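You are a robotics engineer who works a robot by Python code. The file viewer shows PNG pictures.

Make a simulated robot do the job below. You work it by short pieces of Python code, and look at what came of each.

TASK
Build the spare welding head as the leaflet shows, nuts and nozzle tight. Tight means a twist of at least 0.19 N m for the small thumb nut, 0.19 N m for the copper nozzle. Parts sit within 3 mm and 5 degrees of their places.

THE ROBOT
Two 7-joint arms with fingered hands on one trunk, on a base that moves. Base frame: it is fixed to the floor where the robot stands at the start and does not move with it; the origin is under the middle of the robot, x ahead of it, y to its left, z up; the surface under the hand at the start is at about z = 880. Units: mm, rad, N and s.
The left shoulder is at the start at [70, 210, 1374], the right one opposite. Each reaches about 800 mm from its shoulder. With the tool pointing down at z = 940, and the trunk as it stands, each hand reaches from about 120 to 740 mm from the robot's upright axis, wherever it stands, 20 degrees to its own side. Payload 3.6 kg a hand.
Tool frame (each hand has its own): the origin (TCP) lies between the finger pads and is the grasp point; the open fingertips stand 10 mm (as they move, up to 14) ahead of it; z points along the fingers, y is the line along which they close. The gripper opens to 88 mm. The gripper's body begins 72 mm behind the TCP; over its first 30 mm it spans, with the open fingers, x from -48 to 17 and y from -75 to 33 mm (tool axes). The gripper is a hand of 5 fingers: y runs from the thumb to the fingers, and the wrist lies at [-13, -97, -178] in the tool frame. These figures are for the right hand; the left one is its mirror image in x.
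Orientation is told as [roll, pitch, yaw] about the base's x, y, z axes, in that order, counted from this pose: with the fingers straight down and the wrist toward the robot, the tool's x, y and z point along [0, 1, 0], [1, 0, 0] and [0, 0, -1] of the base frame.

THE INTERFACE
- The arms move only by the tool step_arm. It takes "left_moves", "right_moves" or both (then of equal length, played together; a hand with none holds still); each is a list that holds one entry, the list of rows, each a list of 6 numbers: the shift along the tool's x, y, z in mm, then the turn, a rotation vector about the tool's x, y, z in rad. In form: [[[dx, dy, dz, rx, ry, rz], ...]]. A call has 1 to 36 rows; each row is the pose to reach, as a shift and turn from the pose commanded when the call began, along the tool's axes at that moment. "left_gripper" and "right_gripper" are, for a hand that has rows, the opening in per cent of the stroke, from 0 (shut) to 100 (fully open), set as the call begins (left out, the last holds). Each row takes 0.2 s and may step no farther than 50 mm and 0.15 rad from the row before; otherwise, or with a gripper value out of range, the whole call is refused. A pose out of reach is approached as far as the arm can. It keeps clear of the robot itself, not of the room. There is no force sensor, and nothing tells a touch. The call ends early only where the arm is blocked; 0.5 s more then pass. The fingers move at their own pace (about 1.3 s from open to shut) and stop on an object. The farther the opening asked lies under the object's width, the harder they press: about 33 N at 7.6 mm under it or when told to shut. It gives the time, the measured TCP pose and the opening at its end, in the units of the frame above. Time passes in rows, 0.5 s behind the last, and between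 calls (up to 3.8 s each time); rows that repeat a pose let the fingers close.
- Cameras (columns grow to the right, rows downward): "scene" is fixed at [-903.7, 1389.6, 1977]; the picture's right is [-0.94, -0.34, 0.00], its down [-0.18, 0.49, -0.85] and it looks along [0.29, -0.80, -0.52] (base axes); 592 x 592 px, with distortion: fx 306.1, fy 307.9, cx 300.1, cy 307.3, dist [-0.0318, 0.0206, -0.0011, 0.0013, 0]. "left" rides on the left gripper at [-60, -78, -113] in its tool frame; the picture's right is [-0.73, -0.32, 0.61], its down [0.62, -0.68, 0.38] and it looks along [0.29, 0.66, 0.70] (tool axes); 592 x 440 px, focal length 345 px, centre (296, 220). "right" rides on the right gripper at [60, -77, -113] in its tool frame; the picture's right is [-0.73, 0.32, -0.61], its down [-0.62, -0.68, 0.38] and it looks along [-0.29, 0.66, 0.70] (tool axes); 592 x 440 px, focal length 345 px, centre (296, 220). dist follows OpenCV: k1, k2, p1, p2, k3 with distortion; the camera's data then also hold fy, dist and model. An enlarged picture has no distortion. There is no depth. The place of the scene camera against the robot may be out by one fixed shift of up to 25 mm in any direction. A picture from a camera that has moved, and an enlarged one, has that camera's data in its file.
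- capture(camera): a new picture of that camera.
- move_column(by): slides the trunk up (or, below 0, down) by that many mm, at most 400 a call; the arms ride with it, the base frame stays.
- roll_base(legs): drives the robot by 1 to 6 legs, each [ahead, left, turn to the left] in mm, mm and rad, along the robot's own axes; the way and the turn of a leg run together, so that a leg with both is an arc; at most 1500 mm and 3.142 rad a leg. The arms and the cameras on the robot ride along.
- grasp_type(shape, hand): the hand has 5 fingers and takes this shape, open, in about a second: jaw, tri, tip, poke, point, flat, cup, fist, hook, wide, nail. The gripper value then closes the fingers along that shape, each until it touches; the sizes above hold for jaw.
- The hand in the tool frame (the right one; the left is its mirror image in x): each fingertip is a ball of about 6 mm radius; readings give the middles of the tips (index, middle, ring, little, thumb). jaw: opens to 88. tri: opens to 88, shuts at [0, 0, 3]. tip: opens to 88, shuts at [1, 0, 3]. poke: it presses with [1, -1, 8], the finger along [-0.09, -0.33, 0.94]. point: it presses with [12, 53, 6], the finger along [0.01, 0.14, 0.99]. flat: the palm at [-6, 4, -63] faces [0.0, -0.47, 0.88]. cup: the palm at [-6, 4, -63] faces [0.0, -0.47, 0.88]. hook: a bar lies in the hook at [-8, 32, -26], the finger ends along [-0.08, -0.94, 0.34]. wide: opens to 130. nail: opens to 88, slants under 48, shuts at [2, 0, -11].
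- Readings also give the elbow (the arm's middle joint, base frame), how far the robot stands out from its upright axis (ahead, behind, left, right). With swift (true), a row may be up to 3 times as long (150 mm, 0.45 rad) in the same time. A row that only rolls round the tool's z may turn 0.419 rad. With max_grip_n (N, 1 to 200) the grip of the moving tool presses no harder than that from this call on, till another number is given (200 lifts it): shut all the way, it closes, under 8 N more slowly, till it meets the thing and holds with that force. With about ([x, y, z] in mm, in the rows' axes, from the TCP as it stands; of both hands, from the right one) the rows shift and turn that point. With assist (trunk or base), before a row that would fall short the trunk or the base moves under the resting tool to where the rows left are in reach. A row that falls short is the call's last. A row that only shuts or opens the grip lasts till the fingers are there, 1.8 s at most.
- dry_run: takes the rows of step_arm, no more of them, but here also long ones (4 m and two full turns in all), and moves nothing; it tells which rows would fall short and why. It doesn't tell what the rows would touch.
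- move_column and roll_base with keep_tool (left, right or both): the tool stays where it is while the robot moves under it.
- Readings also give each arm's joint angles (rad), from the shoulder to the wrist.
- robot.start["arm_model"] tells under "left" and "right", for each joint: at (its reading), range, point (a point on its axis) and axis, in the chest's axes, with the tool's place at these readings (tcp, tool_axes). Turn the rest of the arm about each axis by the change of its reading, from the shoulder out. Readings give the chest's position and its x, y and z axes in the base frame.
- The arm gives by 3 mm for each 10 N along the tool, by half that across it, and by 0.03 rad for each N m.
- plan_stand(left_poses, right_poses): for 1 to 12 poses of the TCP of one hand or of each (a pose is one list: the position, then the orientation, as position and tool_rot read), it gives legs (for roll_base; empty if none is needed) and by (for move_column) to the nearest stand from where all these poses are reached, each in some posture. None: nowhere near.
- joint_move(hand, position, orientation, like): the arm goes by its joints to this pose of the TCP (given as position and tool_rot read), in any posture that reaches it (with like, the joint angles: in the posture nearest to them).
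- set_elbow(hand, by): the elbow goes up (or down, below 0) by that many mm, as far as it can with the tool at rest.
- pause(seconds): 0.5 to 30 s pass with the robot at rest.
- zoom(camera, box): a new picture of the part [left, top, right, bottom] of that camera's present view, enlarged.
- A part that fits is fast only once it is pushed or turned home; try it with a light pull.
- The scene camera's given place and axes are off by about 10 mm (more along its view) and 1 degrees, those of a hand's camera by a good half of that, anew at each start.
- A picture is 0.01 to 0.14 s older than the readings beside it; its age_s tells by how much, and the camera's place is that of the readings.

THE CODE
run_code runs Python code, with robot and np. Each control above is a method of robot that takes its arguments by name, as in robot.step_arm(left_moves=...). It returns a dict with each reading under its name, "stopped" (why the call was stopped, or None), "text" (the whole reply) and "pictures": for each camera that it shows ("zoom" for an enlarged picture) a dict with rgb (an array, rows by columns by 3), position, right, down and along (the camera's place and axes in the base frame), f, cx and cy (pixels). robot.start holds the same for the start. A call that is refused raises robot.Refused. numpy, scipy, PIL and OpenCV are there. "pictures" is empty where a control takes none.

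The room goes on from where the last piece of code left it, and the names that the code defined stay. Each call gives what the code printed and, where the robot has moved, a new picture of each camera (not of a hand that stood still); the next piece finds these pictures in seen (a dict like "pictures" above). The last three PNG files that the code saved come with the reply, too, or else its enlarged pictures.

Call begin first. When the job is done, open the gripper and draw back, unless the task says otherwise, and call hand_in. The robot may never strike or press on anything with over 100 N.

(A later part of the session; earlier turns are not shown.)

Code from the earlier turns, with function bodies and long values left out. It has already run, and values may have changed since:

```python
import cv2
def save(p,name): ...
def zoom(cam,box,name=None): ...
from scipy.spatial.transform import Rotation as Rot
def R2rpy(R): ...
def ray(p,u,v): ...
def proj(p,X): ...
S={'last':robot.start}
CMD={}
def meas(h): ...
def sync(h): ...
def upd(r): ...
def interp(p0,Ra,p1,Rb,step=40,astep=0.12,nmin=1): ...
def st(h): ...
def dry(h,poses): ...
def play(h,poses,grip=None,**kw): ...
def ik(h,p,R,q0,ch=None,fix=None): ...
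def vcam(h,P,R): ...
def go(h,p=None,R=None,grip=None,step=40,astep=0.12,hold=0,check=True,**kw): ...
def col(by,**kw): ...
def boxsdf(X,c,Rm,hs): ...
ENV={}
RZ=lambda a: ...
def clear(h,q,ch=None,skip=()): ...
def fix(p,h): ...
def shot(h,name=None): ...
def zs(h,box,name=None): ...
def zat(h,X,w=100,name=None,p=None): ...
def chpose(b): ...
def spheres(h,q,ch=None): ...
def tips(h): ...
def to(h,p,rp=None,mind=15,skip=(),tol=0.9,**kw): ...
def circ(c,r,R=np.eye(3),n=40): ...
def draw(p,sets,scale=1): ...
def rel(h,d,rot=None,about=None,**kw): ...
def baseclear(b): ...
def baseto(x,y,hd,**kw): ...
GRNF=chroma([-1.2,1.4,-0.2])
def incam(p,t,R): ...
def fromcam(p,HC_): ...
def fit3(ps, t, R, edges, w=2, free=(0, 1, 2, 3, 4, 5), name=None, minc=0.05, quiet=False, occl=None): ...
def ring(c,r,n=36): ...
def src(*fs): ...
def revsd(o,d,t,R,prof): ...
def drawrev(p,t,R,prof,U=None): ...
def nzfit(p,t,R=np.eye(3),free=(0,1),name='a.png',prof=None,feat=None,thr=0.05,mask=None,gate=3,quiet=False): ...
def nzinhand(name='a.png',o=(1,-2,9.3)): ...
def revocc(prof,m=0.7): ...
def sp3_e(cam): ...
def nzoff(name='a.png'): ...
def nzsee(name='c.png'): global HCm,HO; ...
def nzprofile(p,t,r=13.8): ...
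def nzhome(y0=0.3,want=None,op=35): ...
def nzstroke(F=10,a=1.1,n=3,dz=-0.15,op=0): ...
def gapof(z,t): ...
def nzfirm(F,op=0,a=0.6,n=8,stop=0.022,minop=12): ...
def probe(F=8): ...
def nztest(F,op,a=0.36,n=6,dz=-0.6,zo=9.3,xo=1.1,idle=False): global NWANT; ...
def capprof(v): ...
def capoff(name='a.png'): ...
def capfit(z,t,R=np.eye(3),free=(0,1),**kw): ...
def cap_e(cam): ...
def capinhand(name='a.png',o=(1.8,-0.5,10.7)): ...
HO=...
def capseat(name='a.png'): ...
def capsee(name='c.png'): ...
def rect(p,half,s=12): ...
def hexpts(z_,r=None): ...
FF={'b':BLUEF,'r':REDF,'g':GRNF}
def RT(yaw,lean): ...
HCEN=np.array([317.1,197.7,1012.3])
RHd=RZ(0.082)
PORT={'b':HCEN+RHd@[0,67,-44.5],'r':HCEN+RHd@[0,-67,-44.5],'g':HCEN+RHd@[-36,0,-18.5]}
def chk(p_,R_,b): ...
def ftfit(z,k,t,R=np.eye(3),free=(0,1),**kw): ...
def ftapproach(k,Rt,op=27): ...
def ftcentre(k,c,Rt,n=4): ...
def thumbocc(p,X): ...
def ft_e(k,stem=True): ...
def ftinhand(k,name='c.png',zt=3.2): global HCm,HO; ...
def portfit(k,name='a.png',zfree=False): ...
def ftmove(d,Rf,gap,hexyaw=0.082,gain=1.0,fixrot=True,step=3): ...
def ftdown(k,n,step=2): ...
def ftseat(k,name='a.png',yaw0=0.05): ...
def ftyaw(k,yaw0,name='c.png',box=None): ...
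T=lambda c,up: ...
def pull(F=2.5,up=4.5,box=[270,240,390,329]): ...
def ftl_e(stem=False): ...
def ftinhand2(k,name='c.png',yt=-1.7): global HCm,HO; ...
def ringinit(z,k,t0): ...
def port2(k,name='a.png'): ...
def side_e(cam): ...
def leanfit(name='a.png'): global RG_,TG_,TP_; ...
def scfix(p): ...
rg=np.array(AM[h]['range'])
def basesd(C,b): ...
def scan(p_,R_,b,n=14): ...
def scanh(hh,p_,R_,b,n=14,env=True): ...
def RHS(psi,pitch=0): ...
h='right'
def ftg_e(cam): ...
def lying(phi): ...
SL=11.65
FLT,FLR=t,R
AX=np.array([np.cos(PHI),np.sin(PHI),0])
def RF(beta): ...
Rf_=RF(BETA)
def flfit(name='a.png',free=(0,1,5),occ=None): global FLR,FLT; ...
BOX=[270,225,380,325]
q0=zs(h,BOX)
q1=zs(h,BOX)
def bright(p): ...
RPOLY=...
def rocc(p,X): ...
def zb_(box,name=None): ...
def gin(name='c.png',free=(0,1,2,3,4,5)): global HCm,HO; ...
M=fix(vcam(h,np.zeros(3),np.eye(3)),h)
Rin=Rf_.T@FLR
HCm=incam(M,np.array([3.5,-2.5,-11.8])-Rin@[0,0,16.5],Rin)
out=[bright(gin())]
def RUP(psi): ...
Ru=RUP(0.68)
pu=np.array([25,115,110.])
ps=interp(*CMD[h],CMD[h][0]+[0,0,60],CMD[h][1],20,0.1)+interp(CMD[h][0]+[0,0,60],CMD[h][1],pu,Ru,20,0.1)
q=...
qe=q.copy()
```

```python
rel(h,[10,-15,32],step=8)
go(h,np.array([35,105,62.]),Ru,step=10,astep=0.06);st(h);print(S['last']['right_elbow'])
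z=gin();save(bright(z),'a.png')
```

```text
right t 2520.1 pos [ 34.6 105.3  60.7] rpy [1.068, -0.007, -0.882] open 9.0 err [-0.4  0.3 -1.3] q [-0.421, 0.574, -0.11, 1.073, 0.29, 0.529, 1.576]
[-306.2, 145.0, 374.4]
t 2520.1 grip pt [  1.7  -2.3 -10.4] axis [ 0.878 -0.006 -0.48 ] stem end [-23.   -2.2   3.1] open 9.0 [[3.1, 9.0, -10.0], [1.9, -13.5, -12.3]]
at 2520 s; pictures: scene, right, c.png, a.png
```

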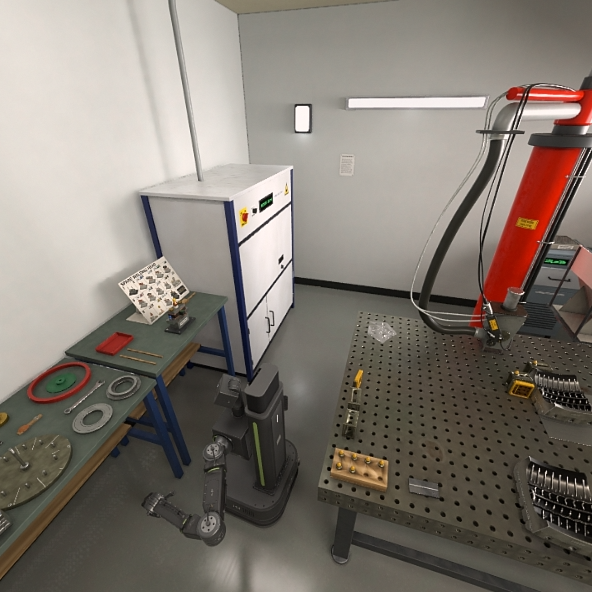

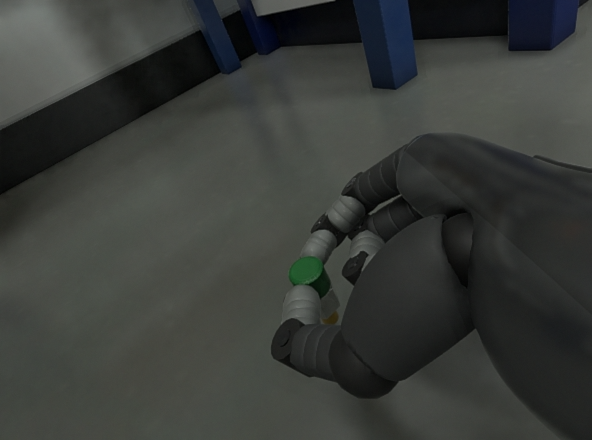

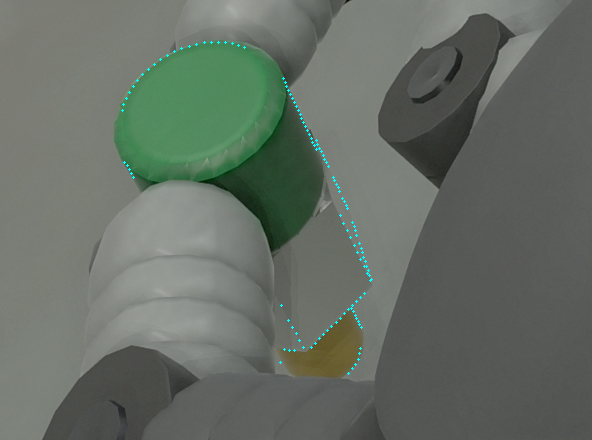

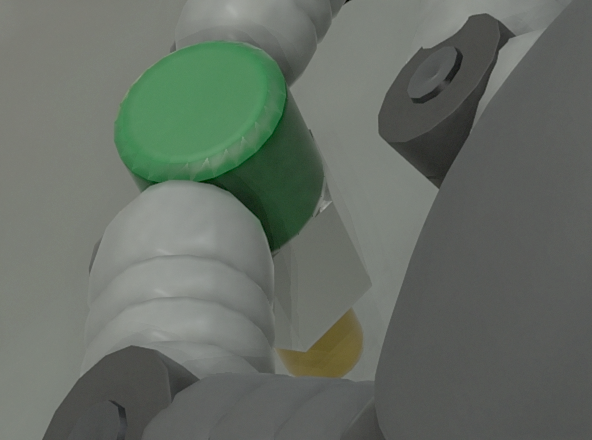

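```python
go(h,np.array([35,200,460.]),Ru,step=18);st(h)
col(300);col(285);st(h);st('left');z=gin()
baseto(-240,440,0);st(h);st('left');z=gin();print(S['last']['right_elbow'])
```

```text
Traceback (most recent call last):
  File "code374", line 1, in <module>
    go(h,np.array([35,200,460.]),Ru,step=18);st(h)
    ~~^^^^^^^^^^^^^^^^^^^^^^^^^^^^^^^^^^^^^^
  File "code20", line 11, in go
    if 'every row' not in t: raise RuntimeError('dry: '+t)
                             ^^^^^^^^^^^^^^^^^^^^^^^^^^^^^
RuntimeError: dry: right hand would fall short: row 19, 20, 21, 22, 23 (row 19: joint 4 at its end (1 is at the shoulder); short by 10.0 mm and 0.0 rad; the last pose is in reach with the trunk moved by 100.0 mm; with assist the robot looks for a place from which the rows are in reach)
right fingertips at the last pose, as now bent (base frame): [[35.0, 188.0, 467.0], [1.0, 174.0, 475.0], [-11.0, 168.0, 466.0], [-18.0, 163.0, 459.0], [19.0, 204.0, 467.0]]
at 2520 s; pictures: scene
```

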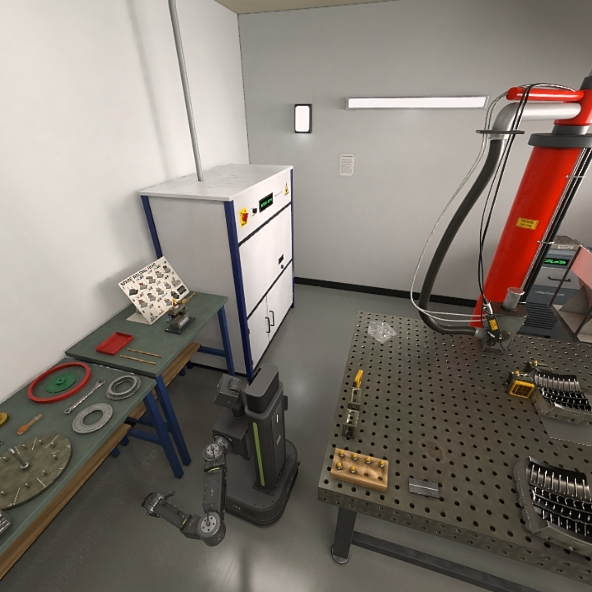

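```python
go(h,np.array([70,110,340.]),Ru,step=18);st(h)
col(350);col(350);st(h);st('left');z=gin()
baseto(-240,440,0);st(h);st('left');z=gin();print(S['last']['right_elbow'])
```

```text
right t 2523.7 pos [ 68.9 109.3 339.7] rpy [1.066, -0.007, -0.883] open 8.5 err [-1.1 -0.7 -0.3] q [-1.023, 0.75, 0.588, 2.185, 0.499, -0.209, 1.674]
chest [-300.6, 517.8, 972.7]
chest [-300.8, 518.8, 1322.1]
right t 2533.8 pos [  69.4  110.6 1038.4] rpy [1.069, -0.008, -0.882] open 8.3 err [0. 0. 0.] q [-1.021, 0.752, 0.583, 2.183, 0.478, -0.204, 1.693]
left t 2533.8 pos [ -12.   947.  1109.8] rpy [0.001, -0.001, -0.304] open 22.2 err [0. 0. 0.] q [1.559, 2.217, -1.695, 2.323, 1.641, -0.836, -0.258]
t 2533.8 grip pt [  1.8  -2.2 -10.5] axis [ 0.876 -0.019 -0.482] stem end [-22.9  -1.7   3. ] open 8.3 [[3.1, 9.0, -10.0], [2.4, -13.3, -11.0]]
base [-238.6, 441.3, -0.0] [-239.9, 437.5, 1321.6]
right t 2535.5 pos [ 131.1   28.7 1038.3] rpy [1.068, -0.004, -0.885] open 8.3 err [0. 0. 0.] q [-1.023, 0.754, 0.585, 2.183, 0.48, -0.204, 1.693]
left t 2535.5 pos [  49.7  864.8 1111.7] rpy [0.002, 0.0, -0.305] open 22.2 err [0. 0. 0.] q [1.559, 2.217, -1.693, 2.325, 1.641, -0.838, -0.258]
t 2535.5 grip pt [ 1.1 -1.2 -9. ] axis [ 0.878  0.03  -0.477] stem end [-23.6  -2.1   4.4] open 8.3 [[3.1, 9.0, -10.0], [2.4, -13.3, -11.0]]
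[-337.0, 7.0, 1190.0]
at 2535 s; pictures: scene, right, left, c.png
```

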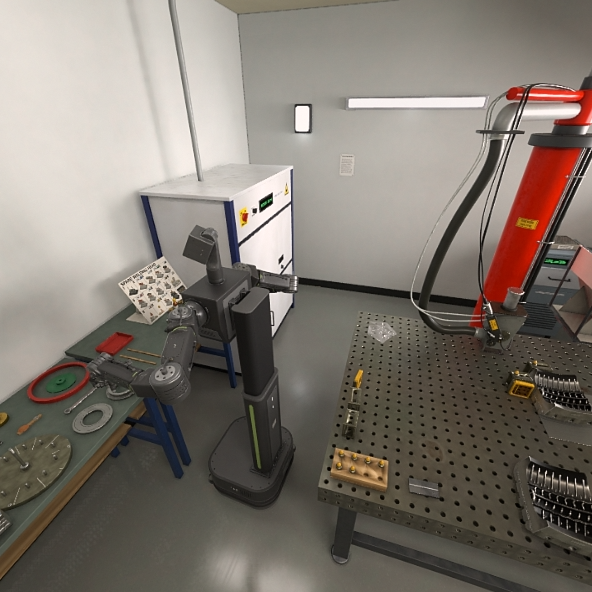

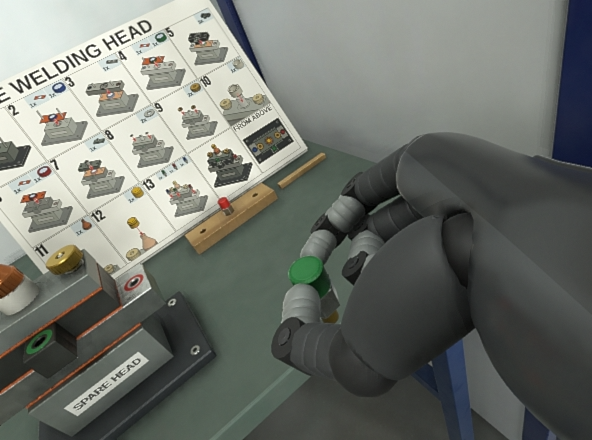

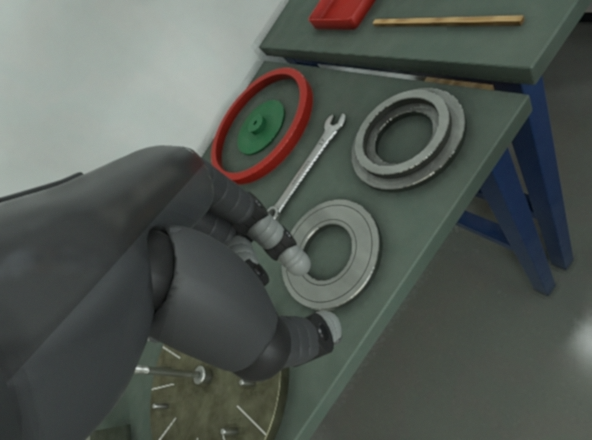

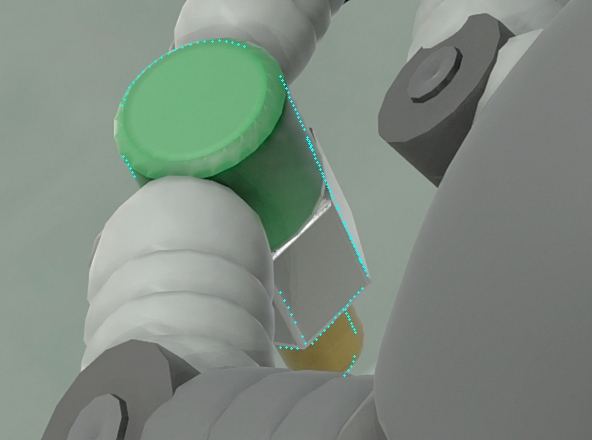

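```python
HOg=(np.array([1.6,-2.0,-10.2])-np.array([0.877,0,-0.48])*16.5,HO[1])
PORT['g']=HCEN+RHd@[-36,0,-17.7]
to(h,[225,140,1180],Ru,tol=None,step=18,mind=20)
col(-125);st(h);st('left')
Pt=PORT['g']+[-6,0,SL+25]-Ru@HOg[0]
to(h,Pt+[0,0,10],Ru,tol=None,step=12,mind=None);to(h,Pt,Ru,tol=None,step=5,mind=None)
sc=zoom('scene',[168,298,192,322],'a.png');z=zb_([180,210,440,403],'b.png')
```

```text
right t 2538.5 pos [ 223.2  142.9 1180.8] rpy [1.066, -0.007, -0.883] open 8.3 err [-1.8  2.9  0.8] q [-0.335, 0.979, 0.305, 2.498, 0.4, -1.016, 1.997]
chest [-239.6, 441.0, 1196.7]
right t 2540.6 pos [ 222.4  143.1 1056. ] rpy [1.066, -0.007, -0.883] open 8.3 err [0. 0. 0.] q [-0.34, 0.977, 0.309, 2.499, 0.4, -1.014, 1.997]
left t 2540.6 pos [ 48.6 867.  986.5] rpy [0.0, -0.001, -0.305] open 22.2 err [0. 0. 0.] q [1.562, 2.217, -1.695, 2.325, 1.639, -0.84, -0.257]
right t 2543.1 pos [ 281.8  197.9 1053.3] rpy [1.075, -0.007, -0.884] open 8.3 err [-0.977 -0.542  1.845] q [0.168, 0.869, -0.195, 2.367, 0.232, -1.176, 2.028]
right t 2544.1 pos [ 283.2  197.3 1042.4] rpy [1.075, -0.007, -0.884] open 8.3 err [ 0.423 -1.142  0.945] q [0.147, 0.878, -0.208, 2.354, 0.208, -1.147, 2.046]
at 2544 s; pictures: scene, right, left, a.png, b.png
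```

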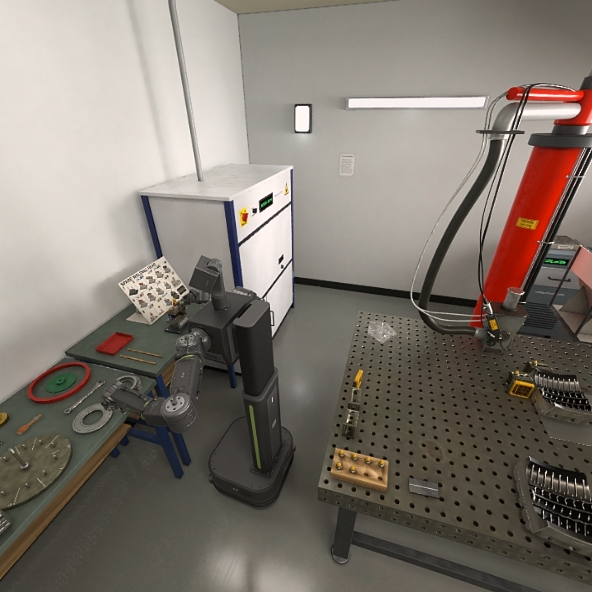

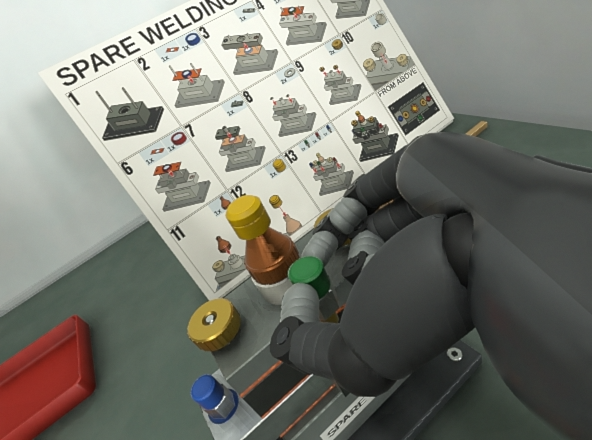

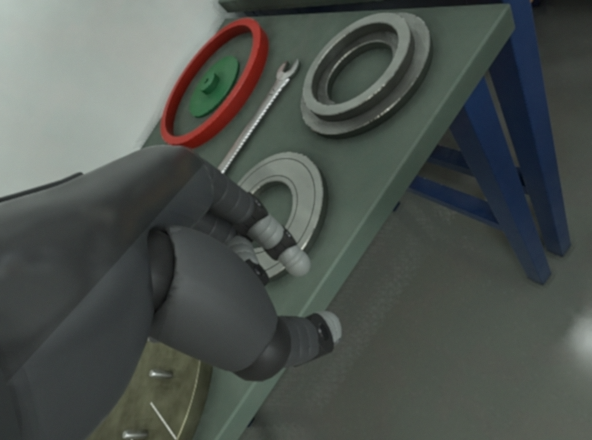

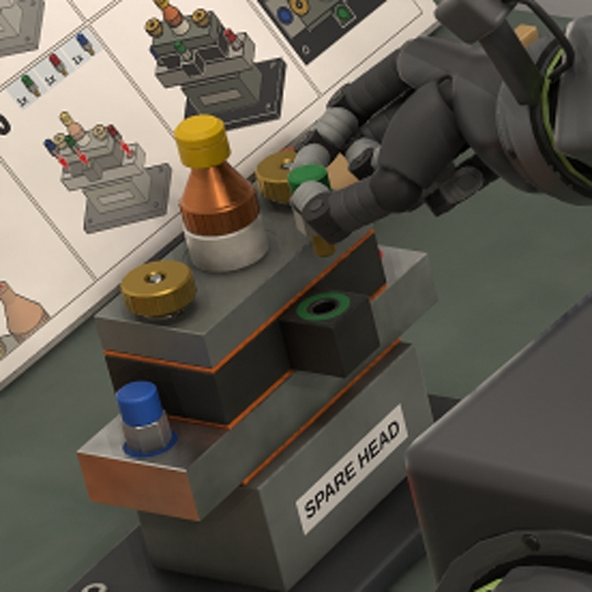

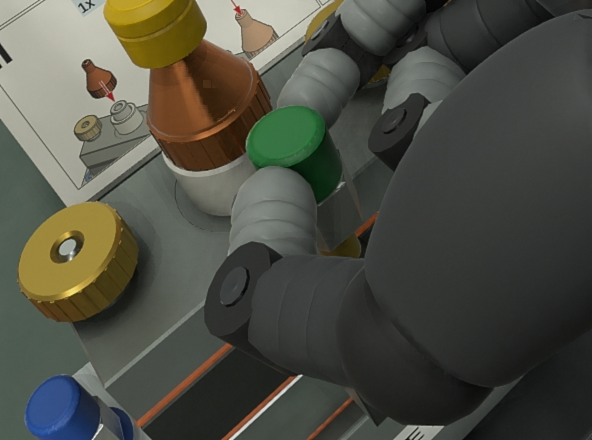

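```python
ML=fix(vcam('left',np.zeros(3),np.eye(3)),'left');cands=[];qL0=np.array(S['last']['left_joint angles']);TGT=PORT['g']+[0,0,8]
SCP=np.array([-903.7,1389.6,1977.]);sray=TGT+np.linspace(0.02,0.6,60)[:,None]*(SCP-TGT)
for C_ in ([268,430,1120],[268,470,1100],[268,450,1160],[268,400,1090]):
    C_=np.array(C_,float)
    for px in ((430,200),(400,120),(480,300)):
        dt=ray(ML,*px)[1];dw=(TGT-C_)/np.linalg.norm(TGT-C_);R1=Rot.align_vectors([dw],[dt])[0].as_matrix()
        for ro in np.arange(0,6.28,0.3):
            Rr_=Rot.from_rotvec(dw*ro).as_matrix()@R1;P_=C_-Rr_@ML['position']
            if Rot.from_matrix(Rr_@CMD['left'][1].T).magnitude()>1.6: continue
            q,e=ik('left',P_,Rr_,qL0)
            if e>1: continue
            mar=np.minimum(q-rg[:,0],rg[:,1]-q).min();C,r=spheres('left',q);cl=min(v[0] for v in clear('left',q).values())
            sv=(np.linalg.norm(C[:,None]-sray[None],axis=2).min(1)-r).min()
            cands.append((min(mar/0.25,cl/45,sv/30,1)-0.0005*np.linalg.norm(TGT-C_),round(mar,2),cl,round(sv),P_,Rr_,q,px,C_))
cands.sort(key=lambda c:-c[0])
for c in cands[:5]: print(c[1:4],c[4].round(),R2rpy(c[5]),c[6].round(2),c[7],c[8])
```

```text
(np.float64(0.47), 47, 64) [ 241.  328. 1013.] [-1.402  0.73  -0.306] [ 1.59  0.46 -1.93  1.68  2.39 -0.27  1.19] (430, 200) [ 268.  430. 1120.]
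(np.float64(0.72), 46, 95) [ 310.  331. 1015.] [-0.827 -0.189 -0.723] [ 1.3   0.35 -1.42  1.29  2.14 -0.63 -0.03] (430, 200) [ 268.  430. 1120.]
(np.float64(0.47), 60, 61) [ 214.  332. 1019.] [-1.482  0.738 -0.594] [ 1.39  0.48 -1.67  1.59  2.39 -0.61  0.99] (400, 120) [ 268.  430. 1120.]
(np.float64(0.56), 55, 83) [ 231.  340. 1005.] [-1.28   0.524 -0.608] [ 1.36  0.45 -1.61  1.49  2.3  -0.7   0.73] (400, 120) [ 268.  430. 1120.]
(np.float64(0.63), 48, 94) [251. 345. 997.] [-1.092  0.317 -0.665] [ 1.35  0.41 -1.56  1.39  2.23 -0.77  0.47] (400, 120) [ 268.  430. 1120.]
at 2544 s; pictures: none, as the robot has not moved
```

```python
c=cands[1];PV,RV=c[4],c[5];sync('left')
to('left',[90,800,1100],RT(-0.5,0.2),tol=None,mind=30)
to('left',[290,500,1100],RV,tol=None,mind=30,astep=0.1)
to('left',PV+[0,15,5],RV,tol=None,mind=30,step=20)
pl=shot('left');zl=zat('left',PORT['g']+[0,0,22],110,'b.png');sc=zoom('scene',[168,298,192,322],'a.png')
```

```text
left t 2545.7 pos [  88.   800.9 1099. ] rpy [-0.201, 0.001, -0.502] open 22.2 err [-2.   0.9 -1. ] q [1.611, 1.932, -1.321, 2.222, 2.03, -1.201, -0.15]
left t 2549.2 pos [ 289.   501.  1100.1] rpy [-0.824, -0.188, -0.723] open 22.3 err [-1.   1.   0.1] q [1.442, 0.827, -1.388, 1.576, 2.358, -0.848, -0.086]
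left t 2551.5 pos [ 311.1  346.6 1021.6] rpy [-0.824, -0.185, -0.726] open 22.3 err [1.44 1.04 1.72] q [1.358, 0.412, -1.496, 1.351, 2.227, -0.606, -0.049]
at 2551 s; pictures: scene, left, b.png, a.png
```

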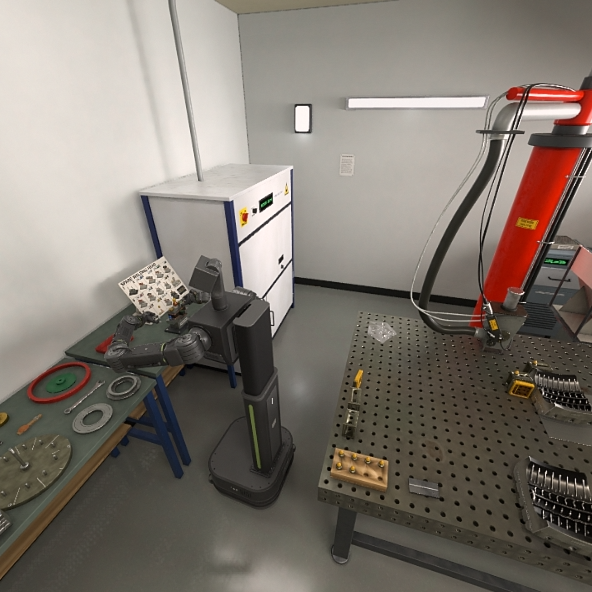

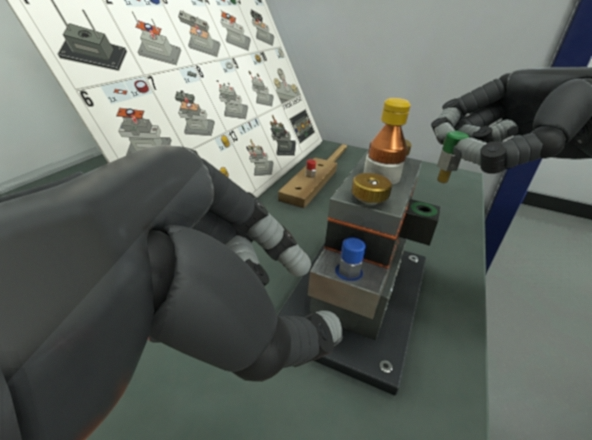

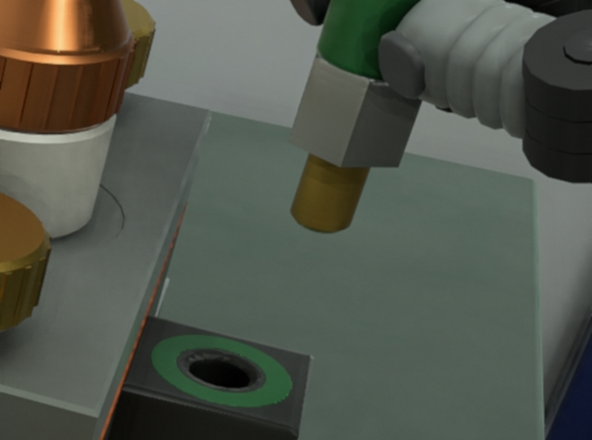

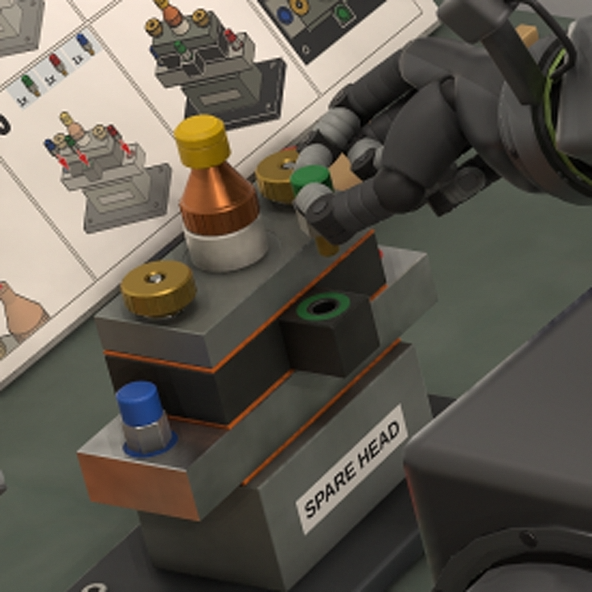

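```python
def anchor(z,k='g',free=(0,1,2),w=1.5,occ=None):
    z=dict(z);t=ringinit(z,k,PORT[k])
    E=lambda cam:[ring((0,0,0),9.65,96)+(FF[k],1)]
    t,_=fit3([z],t,np.eye(3),E,w=w,free=(0,1),minc=0.04,quiet=True,occl=occ);t,_=fit3([z],t,np.eye(3),E,w=w*0.6,free=free,minc=0.04,quiet=True,occl=occ)
    z['position']=z['position']+PORT[k]-t;return z,t
za_,tl=anchor(zl);sa_,ts=anchor(scfix(sc),free=(0,1));print(tl.round(2),ts.round(2))
LSH=PORT['g']-tl;SSH=PORT['g']-ts
def sceneview(box=[170,300,190,320]):
    s=scfix(zoom('scene',box));s['position']=s['position']+SSH;s['scene']=True;return s
GF={'t':None,'R':None}
def thumbsph():
    P_,R_=meas('right');T=tips('right')[4];return [(P_+R_@(T+d),r) for d,r in (([0,0,0],7.5),([0,-8,-1],8),([0,-16,-3],9.5),([0,-24,-6],11),([0,-30,-16],11),([0,-34,-26],12))]
def gmeas(name='a.png',w=2.0,ringok=True):
    global LSH
    zl=zat('left',PORT['g']+[0,0,16],110);s=sceneview();zl0=dict(zl);zl=dict(zl);zl['position']=zl['position']+LSH
    P_,R_=meas('right')
    t=P_+R_@HOg[0]+GF.get('d',0);R=R_@HOg[1];sph=thumbsph()
    def occ(p,X):
        d=X-p['position'];L=np.linalg.norm(d,axis=1);d=d/L[:,None];o=np.zeros(len(X),bool)
        for C,r in sph:
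            C=C+GF.get('d',0);s_=(C-p['position'])@d.T;o|=(np.linalg.norm(p['position']+d*s_[:,None]-C,axis=1)<r)
        return o|(X[:,2]<PORT['g'][2]+0.3)
    def rocc_(p,X):
        d=X-p['position'];d/=np.linalg.norm(d,axis=1)[:,None];return revsd(p['position'],d,t,R,[(4.0,-SL),(4.0,-0.01),(8.1,0),(8.1,11.4)])[0]<1.2
    tp,_=fit3([zl],PORT['g'],np.eye(3),lambda cam:[ring((0,0,0),9.65,96)+(GRNF,1)],w=2.5,free=(0,1),minc=0.04,quiet=True,occl=rocc_)
    tp,_=fit3([zl],tp,np.eye(3),lambda cam:[ring((0,0,0),9.65,96)+(GRNF,1)],w=0.8,free=(0,1),minc=0.04,quiet=True,occl=rocc_)
    v=tp-zl['position'];v/=np.linalg.norm(v);sh=PORT['g']-tp;sh-=v*(sh@v);zl['position']=zl['position']+sh
    t,R=fit3([zl,s],t,R,ftg_e,w=w,free=(0,1,2,5),minc=0.03,occl=occ,quiet=True)
    t,R=fit3([zl,s],t,R,ftg_e,w=0.9,free=(0,1,2,3,4,5),minc=0.03,occl=occ,quiet=True)
    save(np.hstack([draw(p,[(np.vstack([e[0] for e in ftg_e(R.T@(p['position']-t))])[::2]@R.T+t,(0,255,255)),(circ(PORT['g'],9.65),(255,0,255))])[:440] for p in (zl,s)]),name)
    GF['d']=t-(P_+R_@HOg[0]);GF['t'],GF['R']=t,R;d=t+R@[0,0,-SL]-PORT['g']
    print('stem off',d.round(2),'tilt',R[:2,2].round(3),'hex yaw',round(float(np.arctan2(R[1,0],R[0,0])%(np.pi/3)),2),'kin diff',GF['d'].round(1),'cam shift',sh.round(1));return d,R
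d,R=gmeas(w=4);d,R=gmeas()
```

```text
[281.64 199.9  996.76] [281.34 194.63 994.6 ]
stem off [-6.01 -3.89 23.7 ] tilt [-0.003  0.046] hex yaw 0.62 kin diff [-1.2  0.1 -1.4] cam shift [ 0. -0.  0.]
stem off [-6.14 -3.94 23.69] tilt [-0.002  0.048] hex yaw 0.54 kin diff [-1.3  0.  -1.4] cam shift [ 0. -0.  0.]
at 2551 s; pictures: a.png
```

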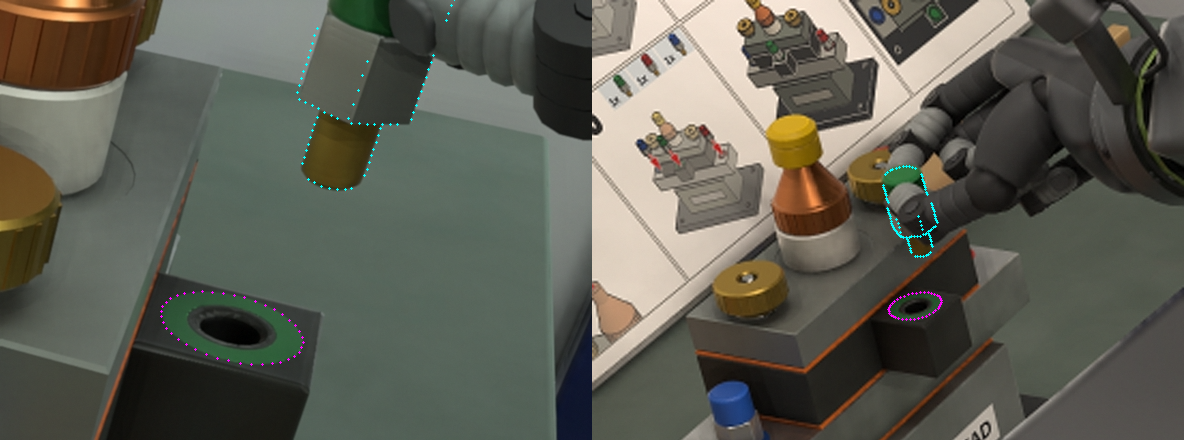

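```python
h='right'
rel(h,[6.1,3.9,-4],step=3)
rel(h,[0,0,-10],step=3,hold=2)
st(h)
d,R=gmeas()
```

```text
right t 2554.4 pos [ 288.8  200.5 1027.9] rpy [1.075, -0.007, -0.884] open 8.2 err [-0.077 -1.842  0.445] q [0.141, 0.84, -0.234, 2.33, 0.162, -1.126, 2.037]
stem off [-0.35  2.6  10.95] tilt [-0.01  0.04] hex yaw 0.58 kin diff [-0.5  1.  -0.5] cam shift [ 1.  -0.5  1. ]
at 2554 s; pictures: scene, right, a.png
```

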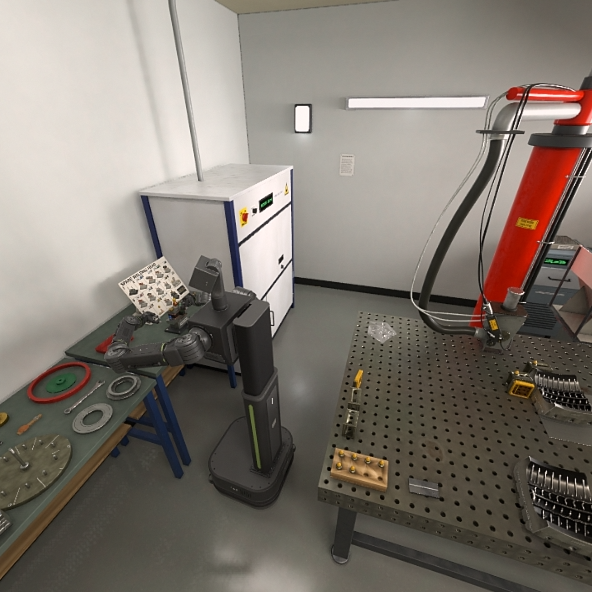

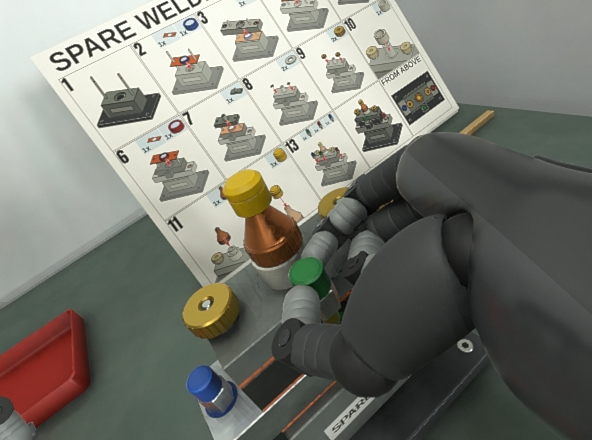

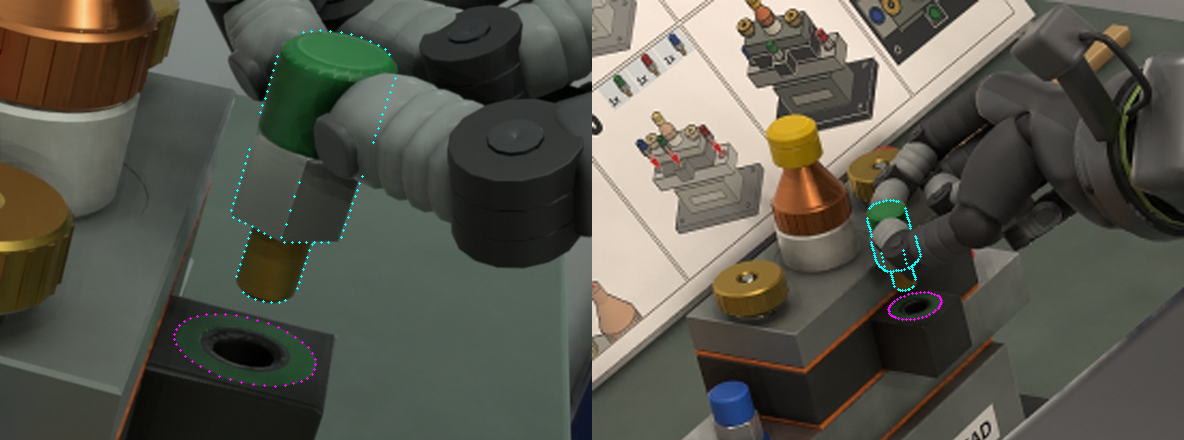

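```python
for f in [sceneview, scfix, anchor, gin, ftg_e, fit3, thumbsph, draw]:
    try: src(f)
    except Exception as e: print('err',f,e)
zr=zs('right',[170,150,400,321]);
pts=[(circ(PORT['g'],9.65),(255,0,255)),(circ(np.array([317.3,197.4,1068]),9),(0,255,255)),(circ(np.array([317.3,197.4,1012.3]),12),(0,255,255)),(circ(np.array([314.8,239.3,1027]),13),(0,255,255)),(circ(GF['t']+GF['R']@[0,0,23.8],7),(255,255,0))]
save(draw(zr,pts),'b.png')
d,R=gmeas()
```

```text
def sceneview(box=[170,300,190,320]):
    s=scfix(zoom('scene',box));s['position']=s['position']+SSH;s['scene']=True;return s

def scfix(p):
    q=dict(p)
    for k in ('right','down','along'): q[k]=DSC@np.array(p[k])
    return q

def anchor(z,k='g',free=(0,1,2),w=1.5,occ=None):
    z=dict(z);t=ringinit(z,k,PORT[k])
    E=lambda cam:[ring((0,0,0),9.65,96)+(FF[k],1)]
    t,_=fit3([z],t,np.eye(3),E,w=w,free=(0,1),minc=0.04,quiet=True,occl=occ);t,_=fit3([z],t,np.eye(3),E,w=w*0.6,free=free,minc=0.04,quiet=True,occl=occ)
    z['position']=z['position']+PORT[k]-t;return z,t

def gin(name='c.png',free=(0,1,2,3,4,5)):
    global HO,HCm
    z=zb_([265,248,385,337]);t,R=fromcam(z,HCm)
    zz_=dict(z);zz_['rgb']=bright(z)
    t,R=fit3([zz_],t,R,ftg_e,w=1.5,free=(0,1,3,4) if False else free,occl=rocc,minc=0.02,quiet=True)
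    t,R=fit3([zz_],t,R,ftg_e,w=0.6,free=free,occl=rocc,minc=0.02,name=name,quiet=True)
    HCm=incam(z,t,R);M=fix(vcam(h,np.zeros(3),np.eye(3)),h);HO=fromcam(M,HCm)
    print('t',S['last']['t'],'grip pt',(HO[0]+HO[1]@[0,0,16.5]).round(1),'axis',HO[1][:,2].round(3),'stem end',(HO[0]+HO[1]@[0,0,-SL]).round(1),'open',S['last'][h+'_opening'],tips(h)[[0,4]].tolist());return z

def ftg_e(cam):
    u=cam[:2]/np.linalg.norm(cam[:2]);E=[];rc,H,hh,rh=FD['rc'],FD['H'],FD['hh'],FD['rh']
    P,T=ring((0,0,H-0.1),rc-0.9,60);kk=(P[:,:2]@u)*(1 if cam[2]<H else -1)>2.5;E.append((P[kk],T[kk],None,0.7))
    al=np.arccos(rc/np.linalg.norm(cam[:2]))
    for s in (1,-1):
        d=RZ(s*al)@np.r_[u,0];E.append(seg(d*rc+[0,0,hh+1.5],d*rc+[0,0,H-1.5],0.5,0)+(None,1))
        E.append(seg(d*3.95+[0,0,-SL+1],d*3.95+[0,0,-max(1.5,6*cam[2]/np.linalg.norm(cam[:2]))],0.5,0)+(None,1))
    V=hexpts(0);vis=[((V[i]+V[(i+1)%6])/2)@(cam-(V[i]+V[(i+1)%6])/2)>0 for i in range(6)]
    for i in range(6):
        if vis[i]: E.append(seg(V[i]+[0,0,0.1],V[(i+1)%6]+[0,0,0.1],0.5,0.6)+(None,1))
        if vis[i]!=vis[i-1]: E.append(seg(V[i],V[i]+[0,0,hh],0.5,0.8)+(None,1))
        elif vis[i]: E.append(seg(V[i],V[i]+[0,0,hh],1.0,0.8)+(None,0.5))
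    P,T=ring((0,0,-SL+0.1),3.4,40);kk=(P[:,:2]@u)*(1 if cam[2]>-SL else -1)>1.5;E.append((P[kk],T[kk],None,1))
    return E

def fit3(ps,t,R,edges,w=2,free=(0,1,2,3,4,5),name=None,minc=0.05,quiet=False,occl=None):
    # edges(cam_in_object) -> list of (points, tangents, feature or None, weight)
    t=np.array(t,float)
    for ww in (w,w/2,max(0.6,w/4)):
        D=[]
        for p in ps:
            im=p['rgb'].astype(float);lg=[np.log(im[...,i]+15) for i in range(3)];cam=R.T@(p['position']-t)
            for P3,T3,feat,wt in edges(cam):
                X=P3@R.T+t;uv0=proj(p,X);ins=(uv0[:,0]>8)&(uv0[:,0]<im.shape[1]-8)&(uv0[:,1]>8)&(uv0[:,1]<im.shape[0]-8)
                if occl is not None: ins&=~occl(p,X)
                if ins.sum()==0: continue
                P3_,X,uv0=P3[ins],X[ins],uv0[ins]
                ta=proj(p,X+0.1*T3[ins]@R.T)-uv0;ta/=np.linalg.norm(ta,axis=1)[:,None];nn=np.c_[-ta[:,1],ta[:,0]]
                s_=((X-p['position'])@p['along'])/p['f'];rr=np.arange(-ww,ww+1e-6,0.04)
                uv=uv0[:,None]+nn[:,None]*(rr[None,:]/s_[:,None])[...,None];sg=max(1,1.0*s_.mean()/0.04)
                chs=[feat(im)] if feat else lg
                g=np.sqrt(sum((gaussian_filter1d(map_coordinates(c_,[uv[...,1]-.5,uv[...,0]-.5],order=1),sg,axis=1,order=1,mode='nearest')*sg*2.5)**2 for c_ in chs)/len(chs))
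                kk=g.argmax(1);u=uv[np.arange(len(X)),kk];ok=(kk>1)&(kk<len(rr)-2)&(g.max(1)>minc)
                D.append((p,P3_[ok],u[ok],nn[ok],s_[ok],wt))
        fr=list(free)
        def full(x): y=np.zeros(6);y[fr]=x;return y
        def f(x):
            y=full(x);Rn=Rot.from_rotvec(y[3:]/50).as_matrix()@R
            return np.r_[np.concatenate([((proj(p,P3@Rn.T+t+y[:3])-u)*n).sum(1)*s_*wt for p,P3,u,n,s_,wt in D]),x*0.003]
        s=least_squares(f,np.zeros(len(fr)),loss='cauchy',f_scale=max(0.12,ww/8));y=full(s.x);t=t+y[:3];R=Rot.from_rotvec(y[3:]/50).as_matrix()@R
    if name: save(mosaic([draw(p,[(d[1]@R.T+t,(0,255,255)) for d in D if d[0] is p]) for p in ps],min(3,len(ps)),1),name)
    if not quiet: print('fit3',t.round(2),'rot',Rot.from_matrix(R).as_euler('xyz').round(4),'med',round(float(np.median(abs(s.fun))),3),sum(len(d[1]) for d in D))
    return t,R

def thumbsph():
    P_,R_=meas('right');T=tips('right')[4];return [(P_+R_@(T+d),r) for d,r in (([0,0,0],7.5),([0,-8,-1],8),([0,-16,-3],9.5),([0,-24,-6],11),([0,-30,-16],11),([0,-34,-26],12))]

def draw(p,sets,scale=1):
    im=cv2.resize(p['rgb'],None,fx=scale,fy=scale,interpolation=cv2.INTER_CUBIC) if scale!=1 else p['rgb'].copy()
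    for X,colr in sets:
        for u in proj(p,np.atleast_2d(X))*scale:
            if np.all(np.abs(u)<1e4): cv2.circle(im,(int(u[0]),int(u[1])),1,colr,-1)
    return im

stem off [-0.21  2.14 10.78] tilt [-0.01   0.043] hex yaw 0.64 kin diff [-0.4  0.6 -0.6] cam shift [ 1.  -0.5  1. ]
at 2554 s; pictures: b.png, a.png
```

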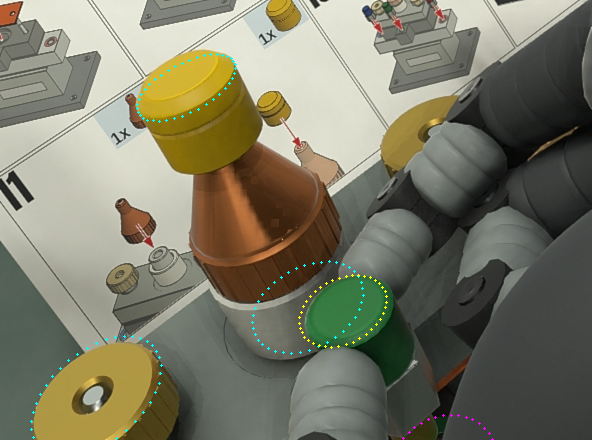

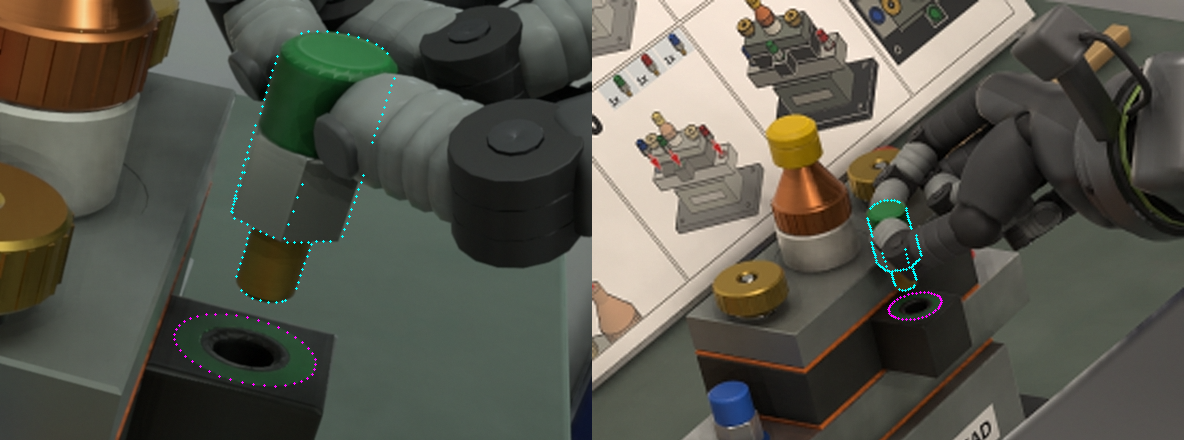

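```python
rel(h,[0.3,-2.0,-3],step=2)
rel(h,[0,0,-4],step=2,hold=2)
st(h)
d,R=gmeas()
s=sceneview([176,307,186,317]);t,R=GF['t'],GF['R']
save(np.hstack([s['rgb'],draw(s,[(np.vstack([e[0] for e in ftg_e(R.T@(s['position']-t))])[::2]@R.T+t,(0,255,255)),(circ(PORT['g'],9.65),(255,0,255)),(circ(PORT['g'],4.3),(255,0,255))])]),'b.png')
```

```text
right t 2555.9 pos [ 289.   199.7 1022.7] rpy [1.075, -0.007, -0.884] open 8.2 err [-0.177 -0.642  2.245] q [0.119, 0.838, -0.23, 2.32, 0.148, -1.101, 2.039]
stem off [-0.31  0.24  3.49] tilt [-0.006  0.032] hex yaw 0.63 kin diff [-0.6 -0.7 -2.7] cam shift [ 1.1 -0.5  1.1]
at 2556 s; pictures: scene, right, a.png, b.png
```

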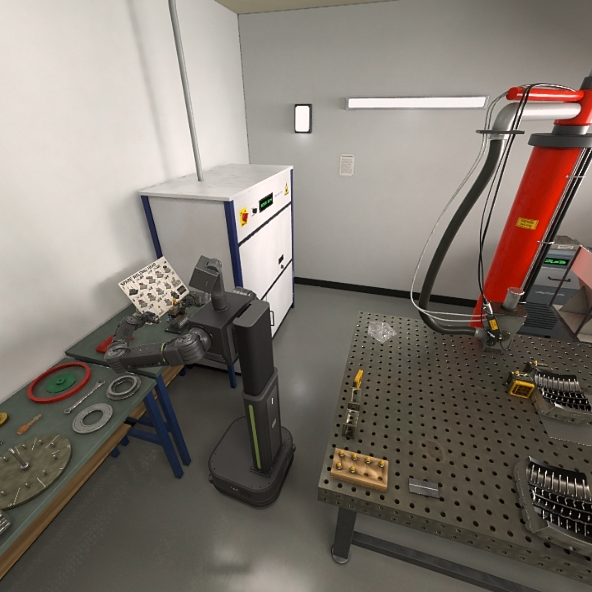

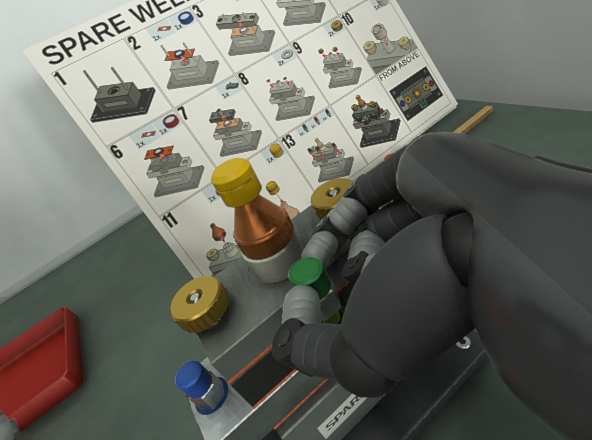

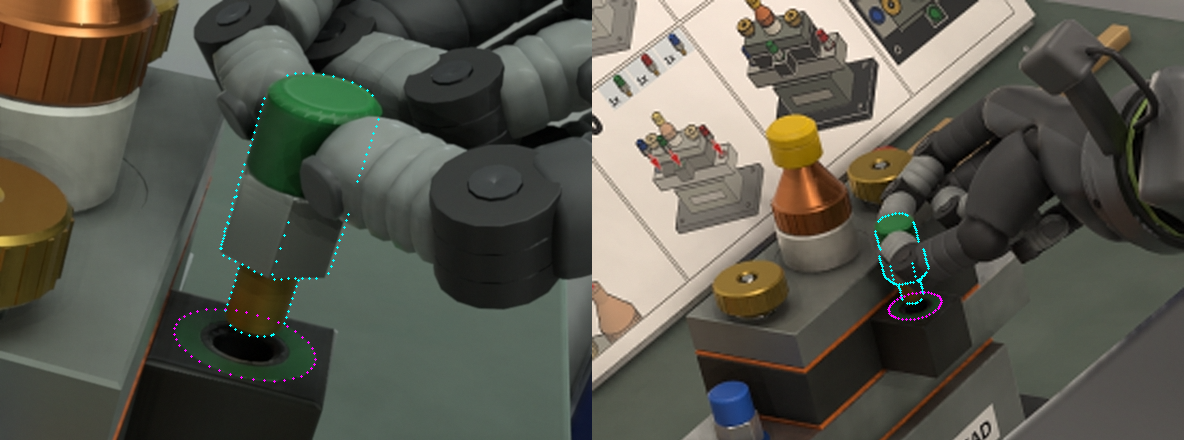

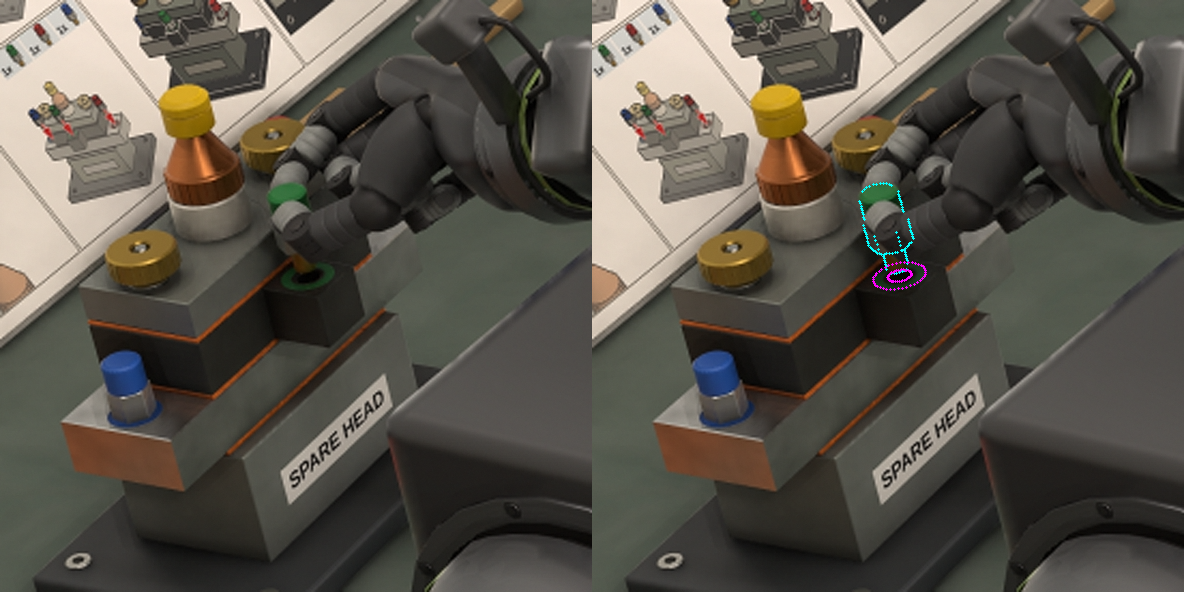

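```python
P_,R_=meas('right')
print((tips('right')@R_.T+P_).round(1))
print(((tips('right')@R_.T+P_-HCEN)@RHd).round(1))
rel(h,[0.3,-0.1,-2.2],step=1.2,hold=2)
st(h)
d,R=gmeas()
```

```text
[[ 289.   188.1 1030.2]
 [ 253.8  174.3 1037.7]
 [ 244.   168.9 1028.6]
 [ 235.2  163.4 1021.8]
 [ 273.7  205.1 1029.5]]
[[-28.8  -7.2  17.9]
 [-65.1 -18.1  25.4]
 [-75.2 -22.7  16.3]
 [-84.4 -27.5   9.5]
 [-42.6  10.9  17.2]]
right t 2556.8 pos [ 289.3  199.2 1019.1] rpy [1.075, -0.007, -0.884] open 8.2 err [-0.177 -1.042  0.845] q [0.113, 0.836, -0.23, 2.318, 0.143, -1.094, 2.04]
stem off [-0.34 -0.46  1.37] tilt [-0.008  0.048] hex yaw 0.62 kin diff [-1.  -0.7 -1.2] cam shift [ 1.1 -0.5  1.1]
at 2557 s; pictures: scene, a.png
```

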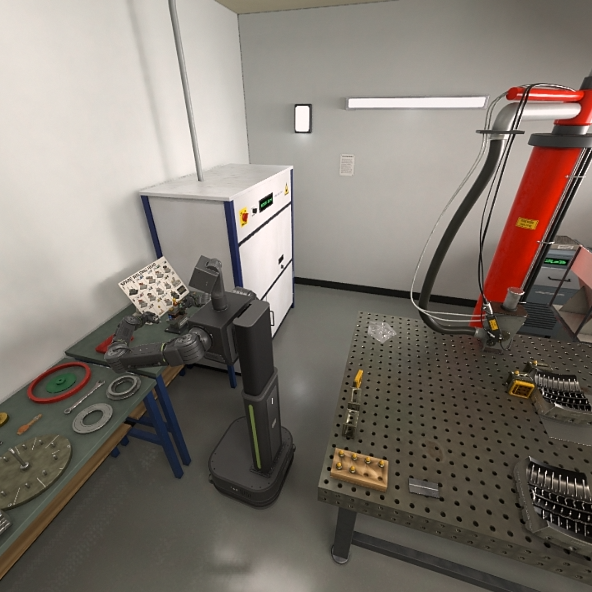

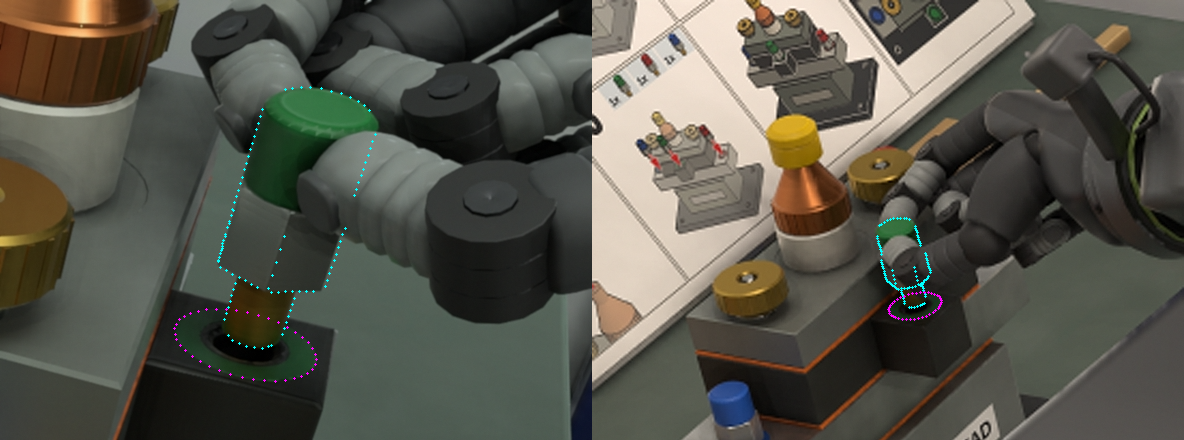

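```python
ims=[]
for i in range(2):
    rel(h,[0.15,0.2,-1.5],step=0.8,hold=2);st(h)
    ims.append(zat('left',PORT['g']+[0,0,16],110)['rgb'])
save(np.hstack(ims),'b.png')
d,R=gmeas()
```

```text
right t 2557.7 pos [ 288.9  199.6 1018.6] rpy [1.075, -0.007, -0.884] open 8.2 err [-0.727 -0.842  1.845] q [0.112, 0.833, -0.232, 2.313, 0.14, -1.091, 2.039]
right t 2558.6 pos [ 289.7  200.  1015.4] rpy [1.075, -0.007, -0.884] open 8.2 err [-0.077 -0.642  0.145] q [0.108, 0.831, -0.232, 2.313, 0.136, -1.087, 2.04]
stem off [ 0.12 -1.18 -1.34] tilt [-0.009  0.064] hex yaw 0.61 kin diff [-1.  -2.  -0.3] cam shift [ 1.1 -0.5  1.1]
at 2559 s; pictures: scene, b.png, a.png
```

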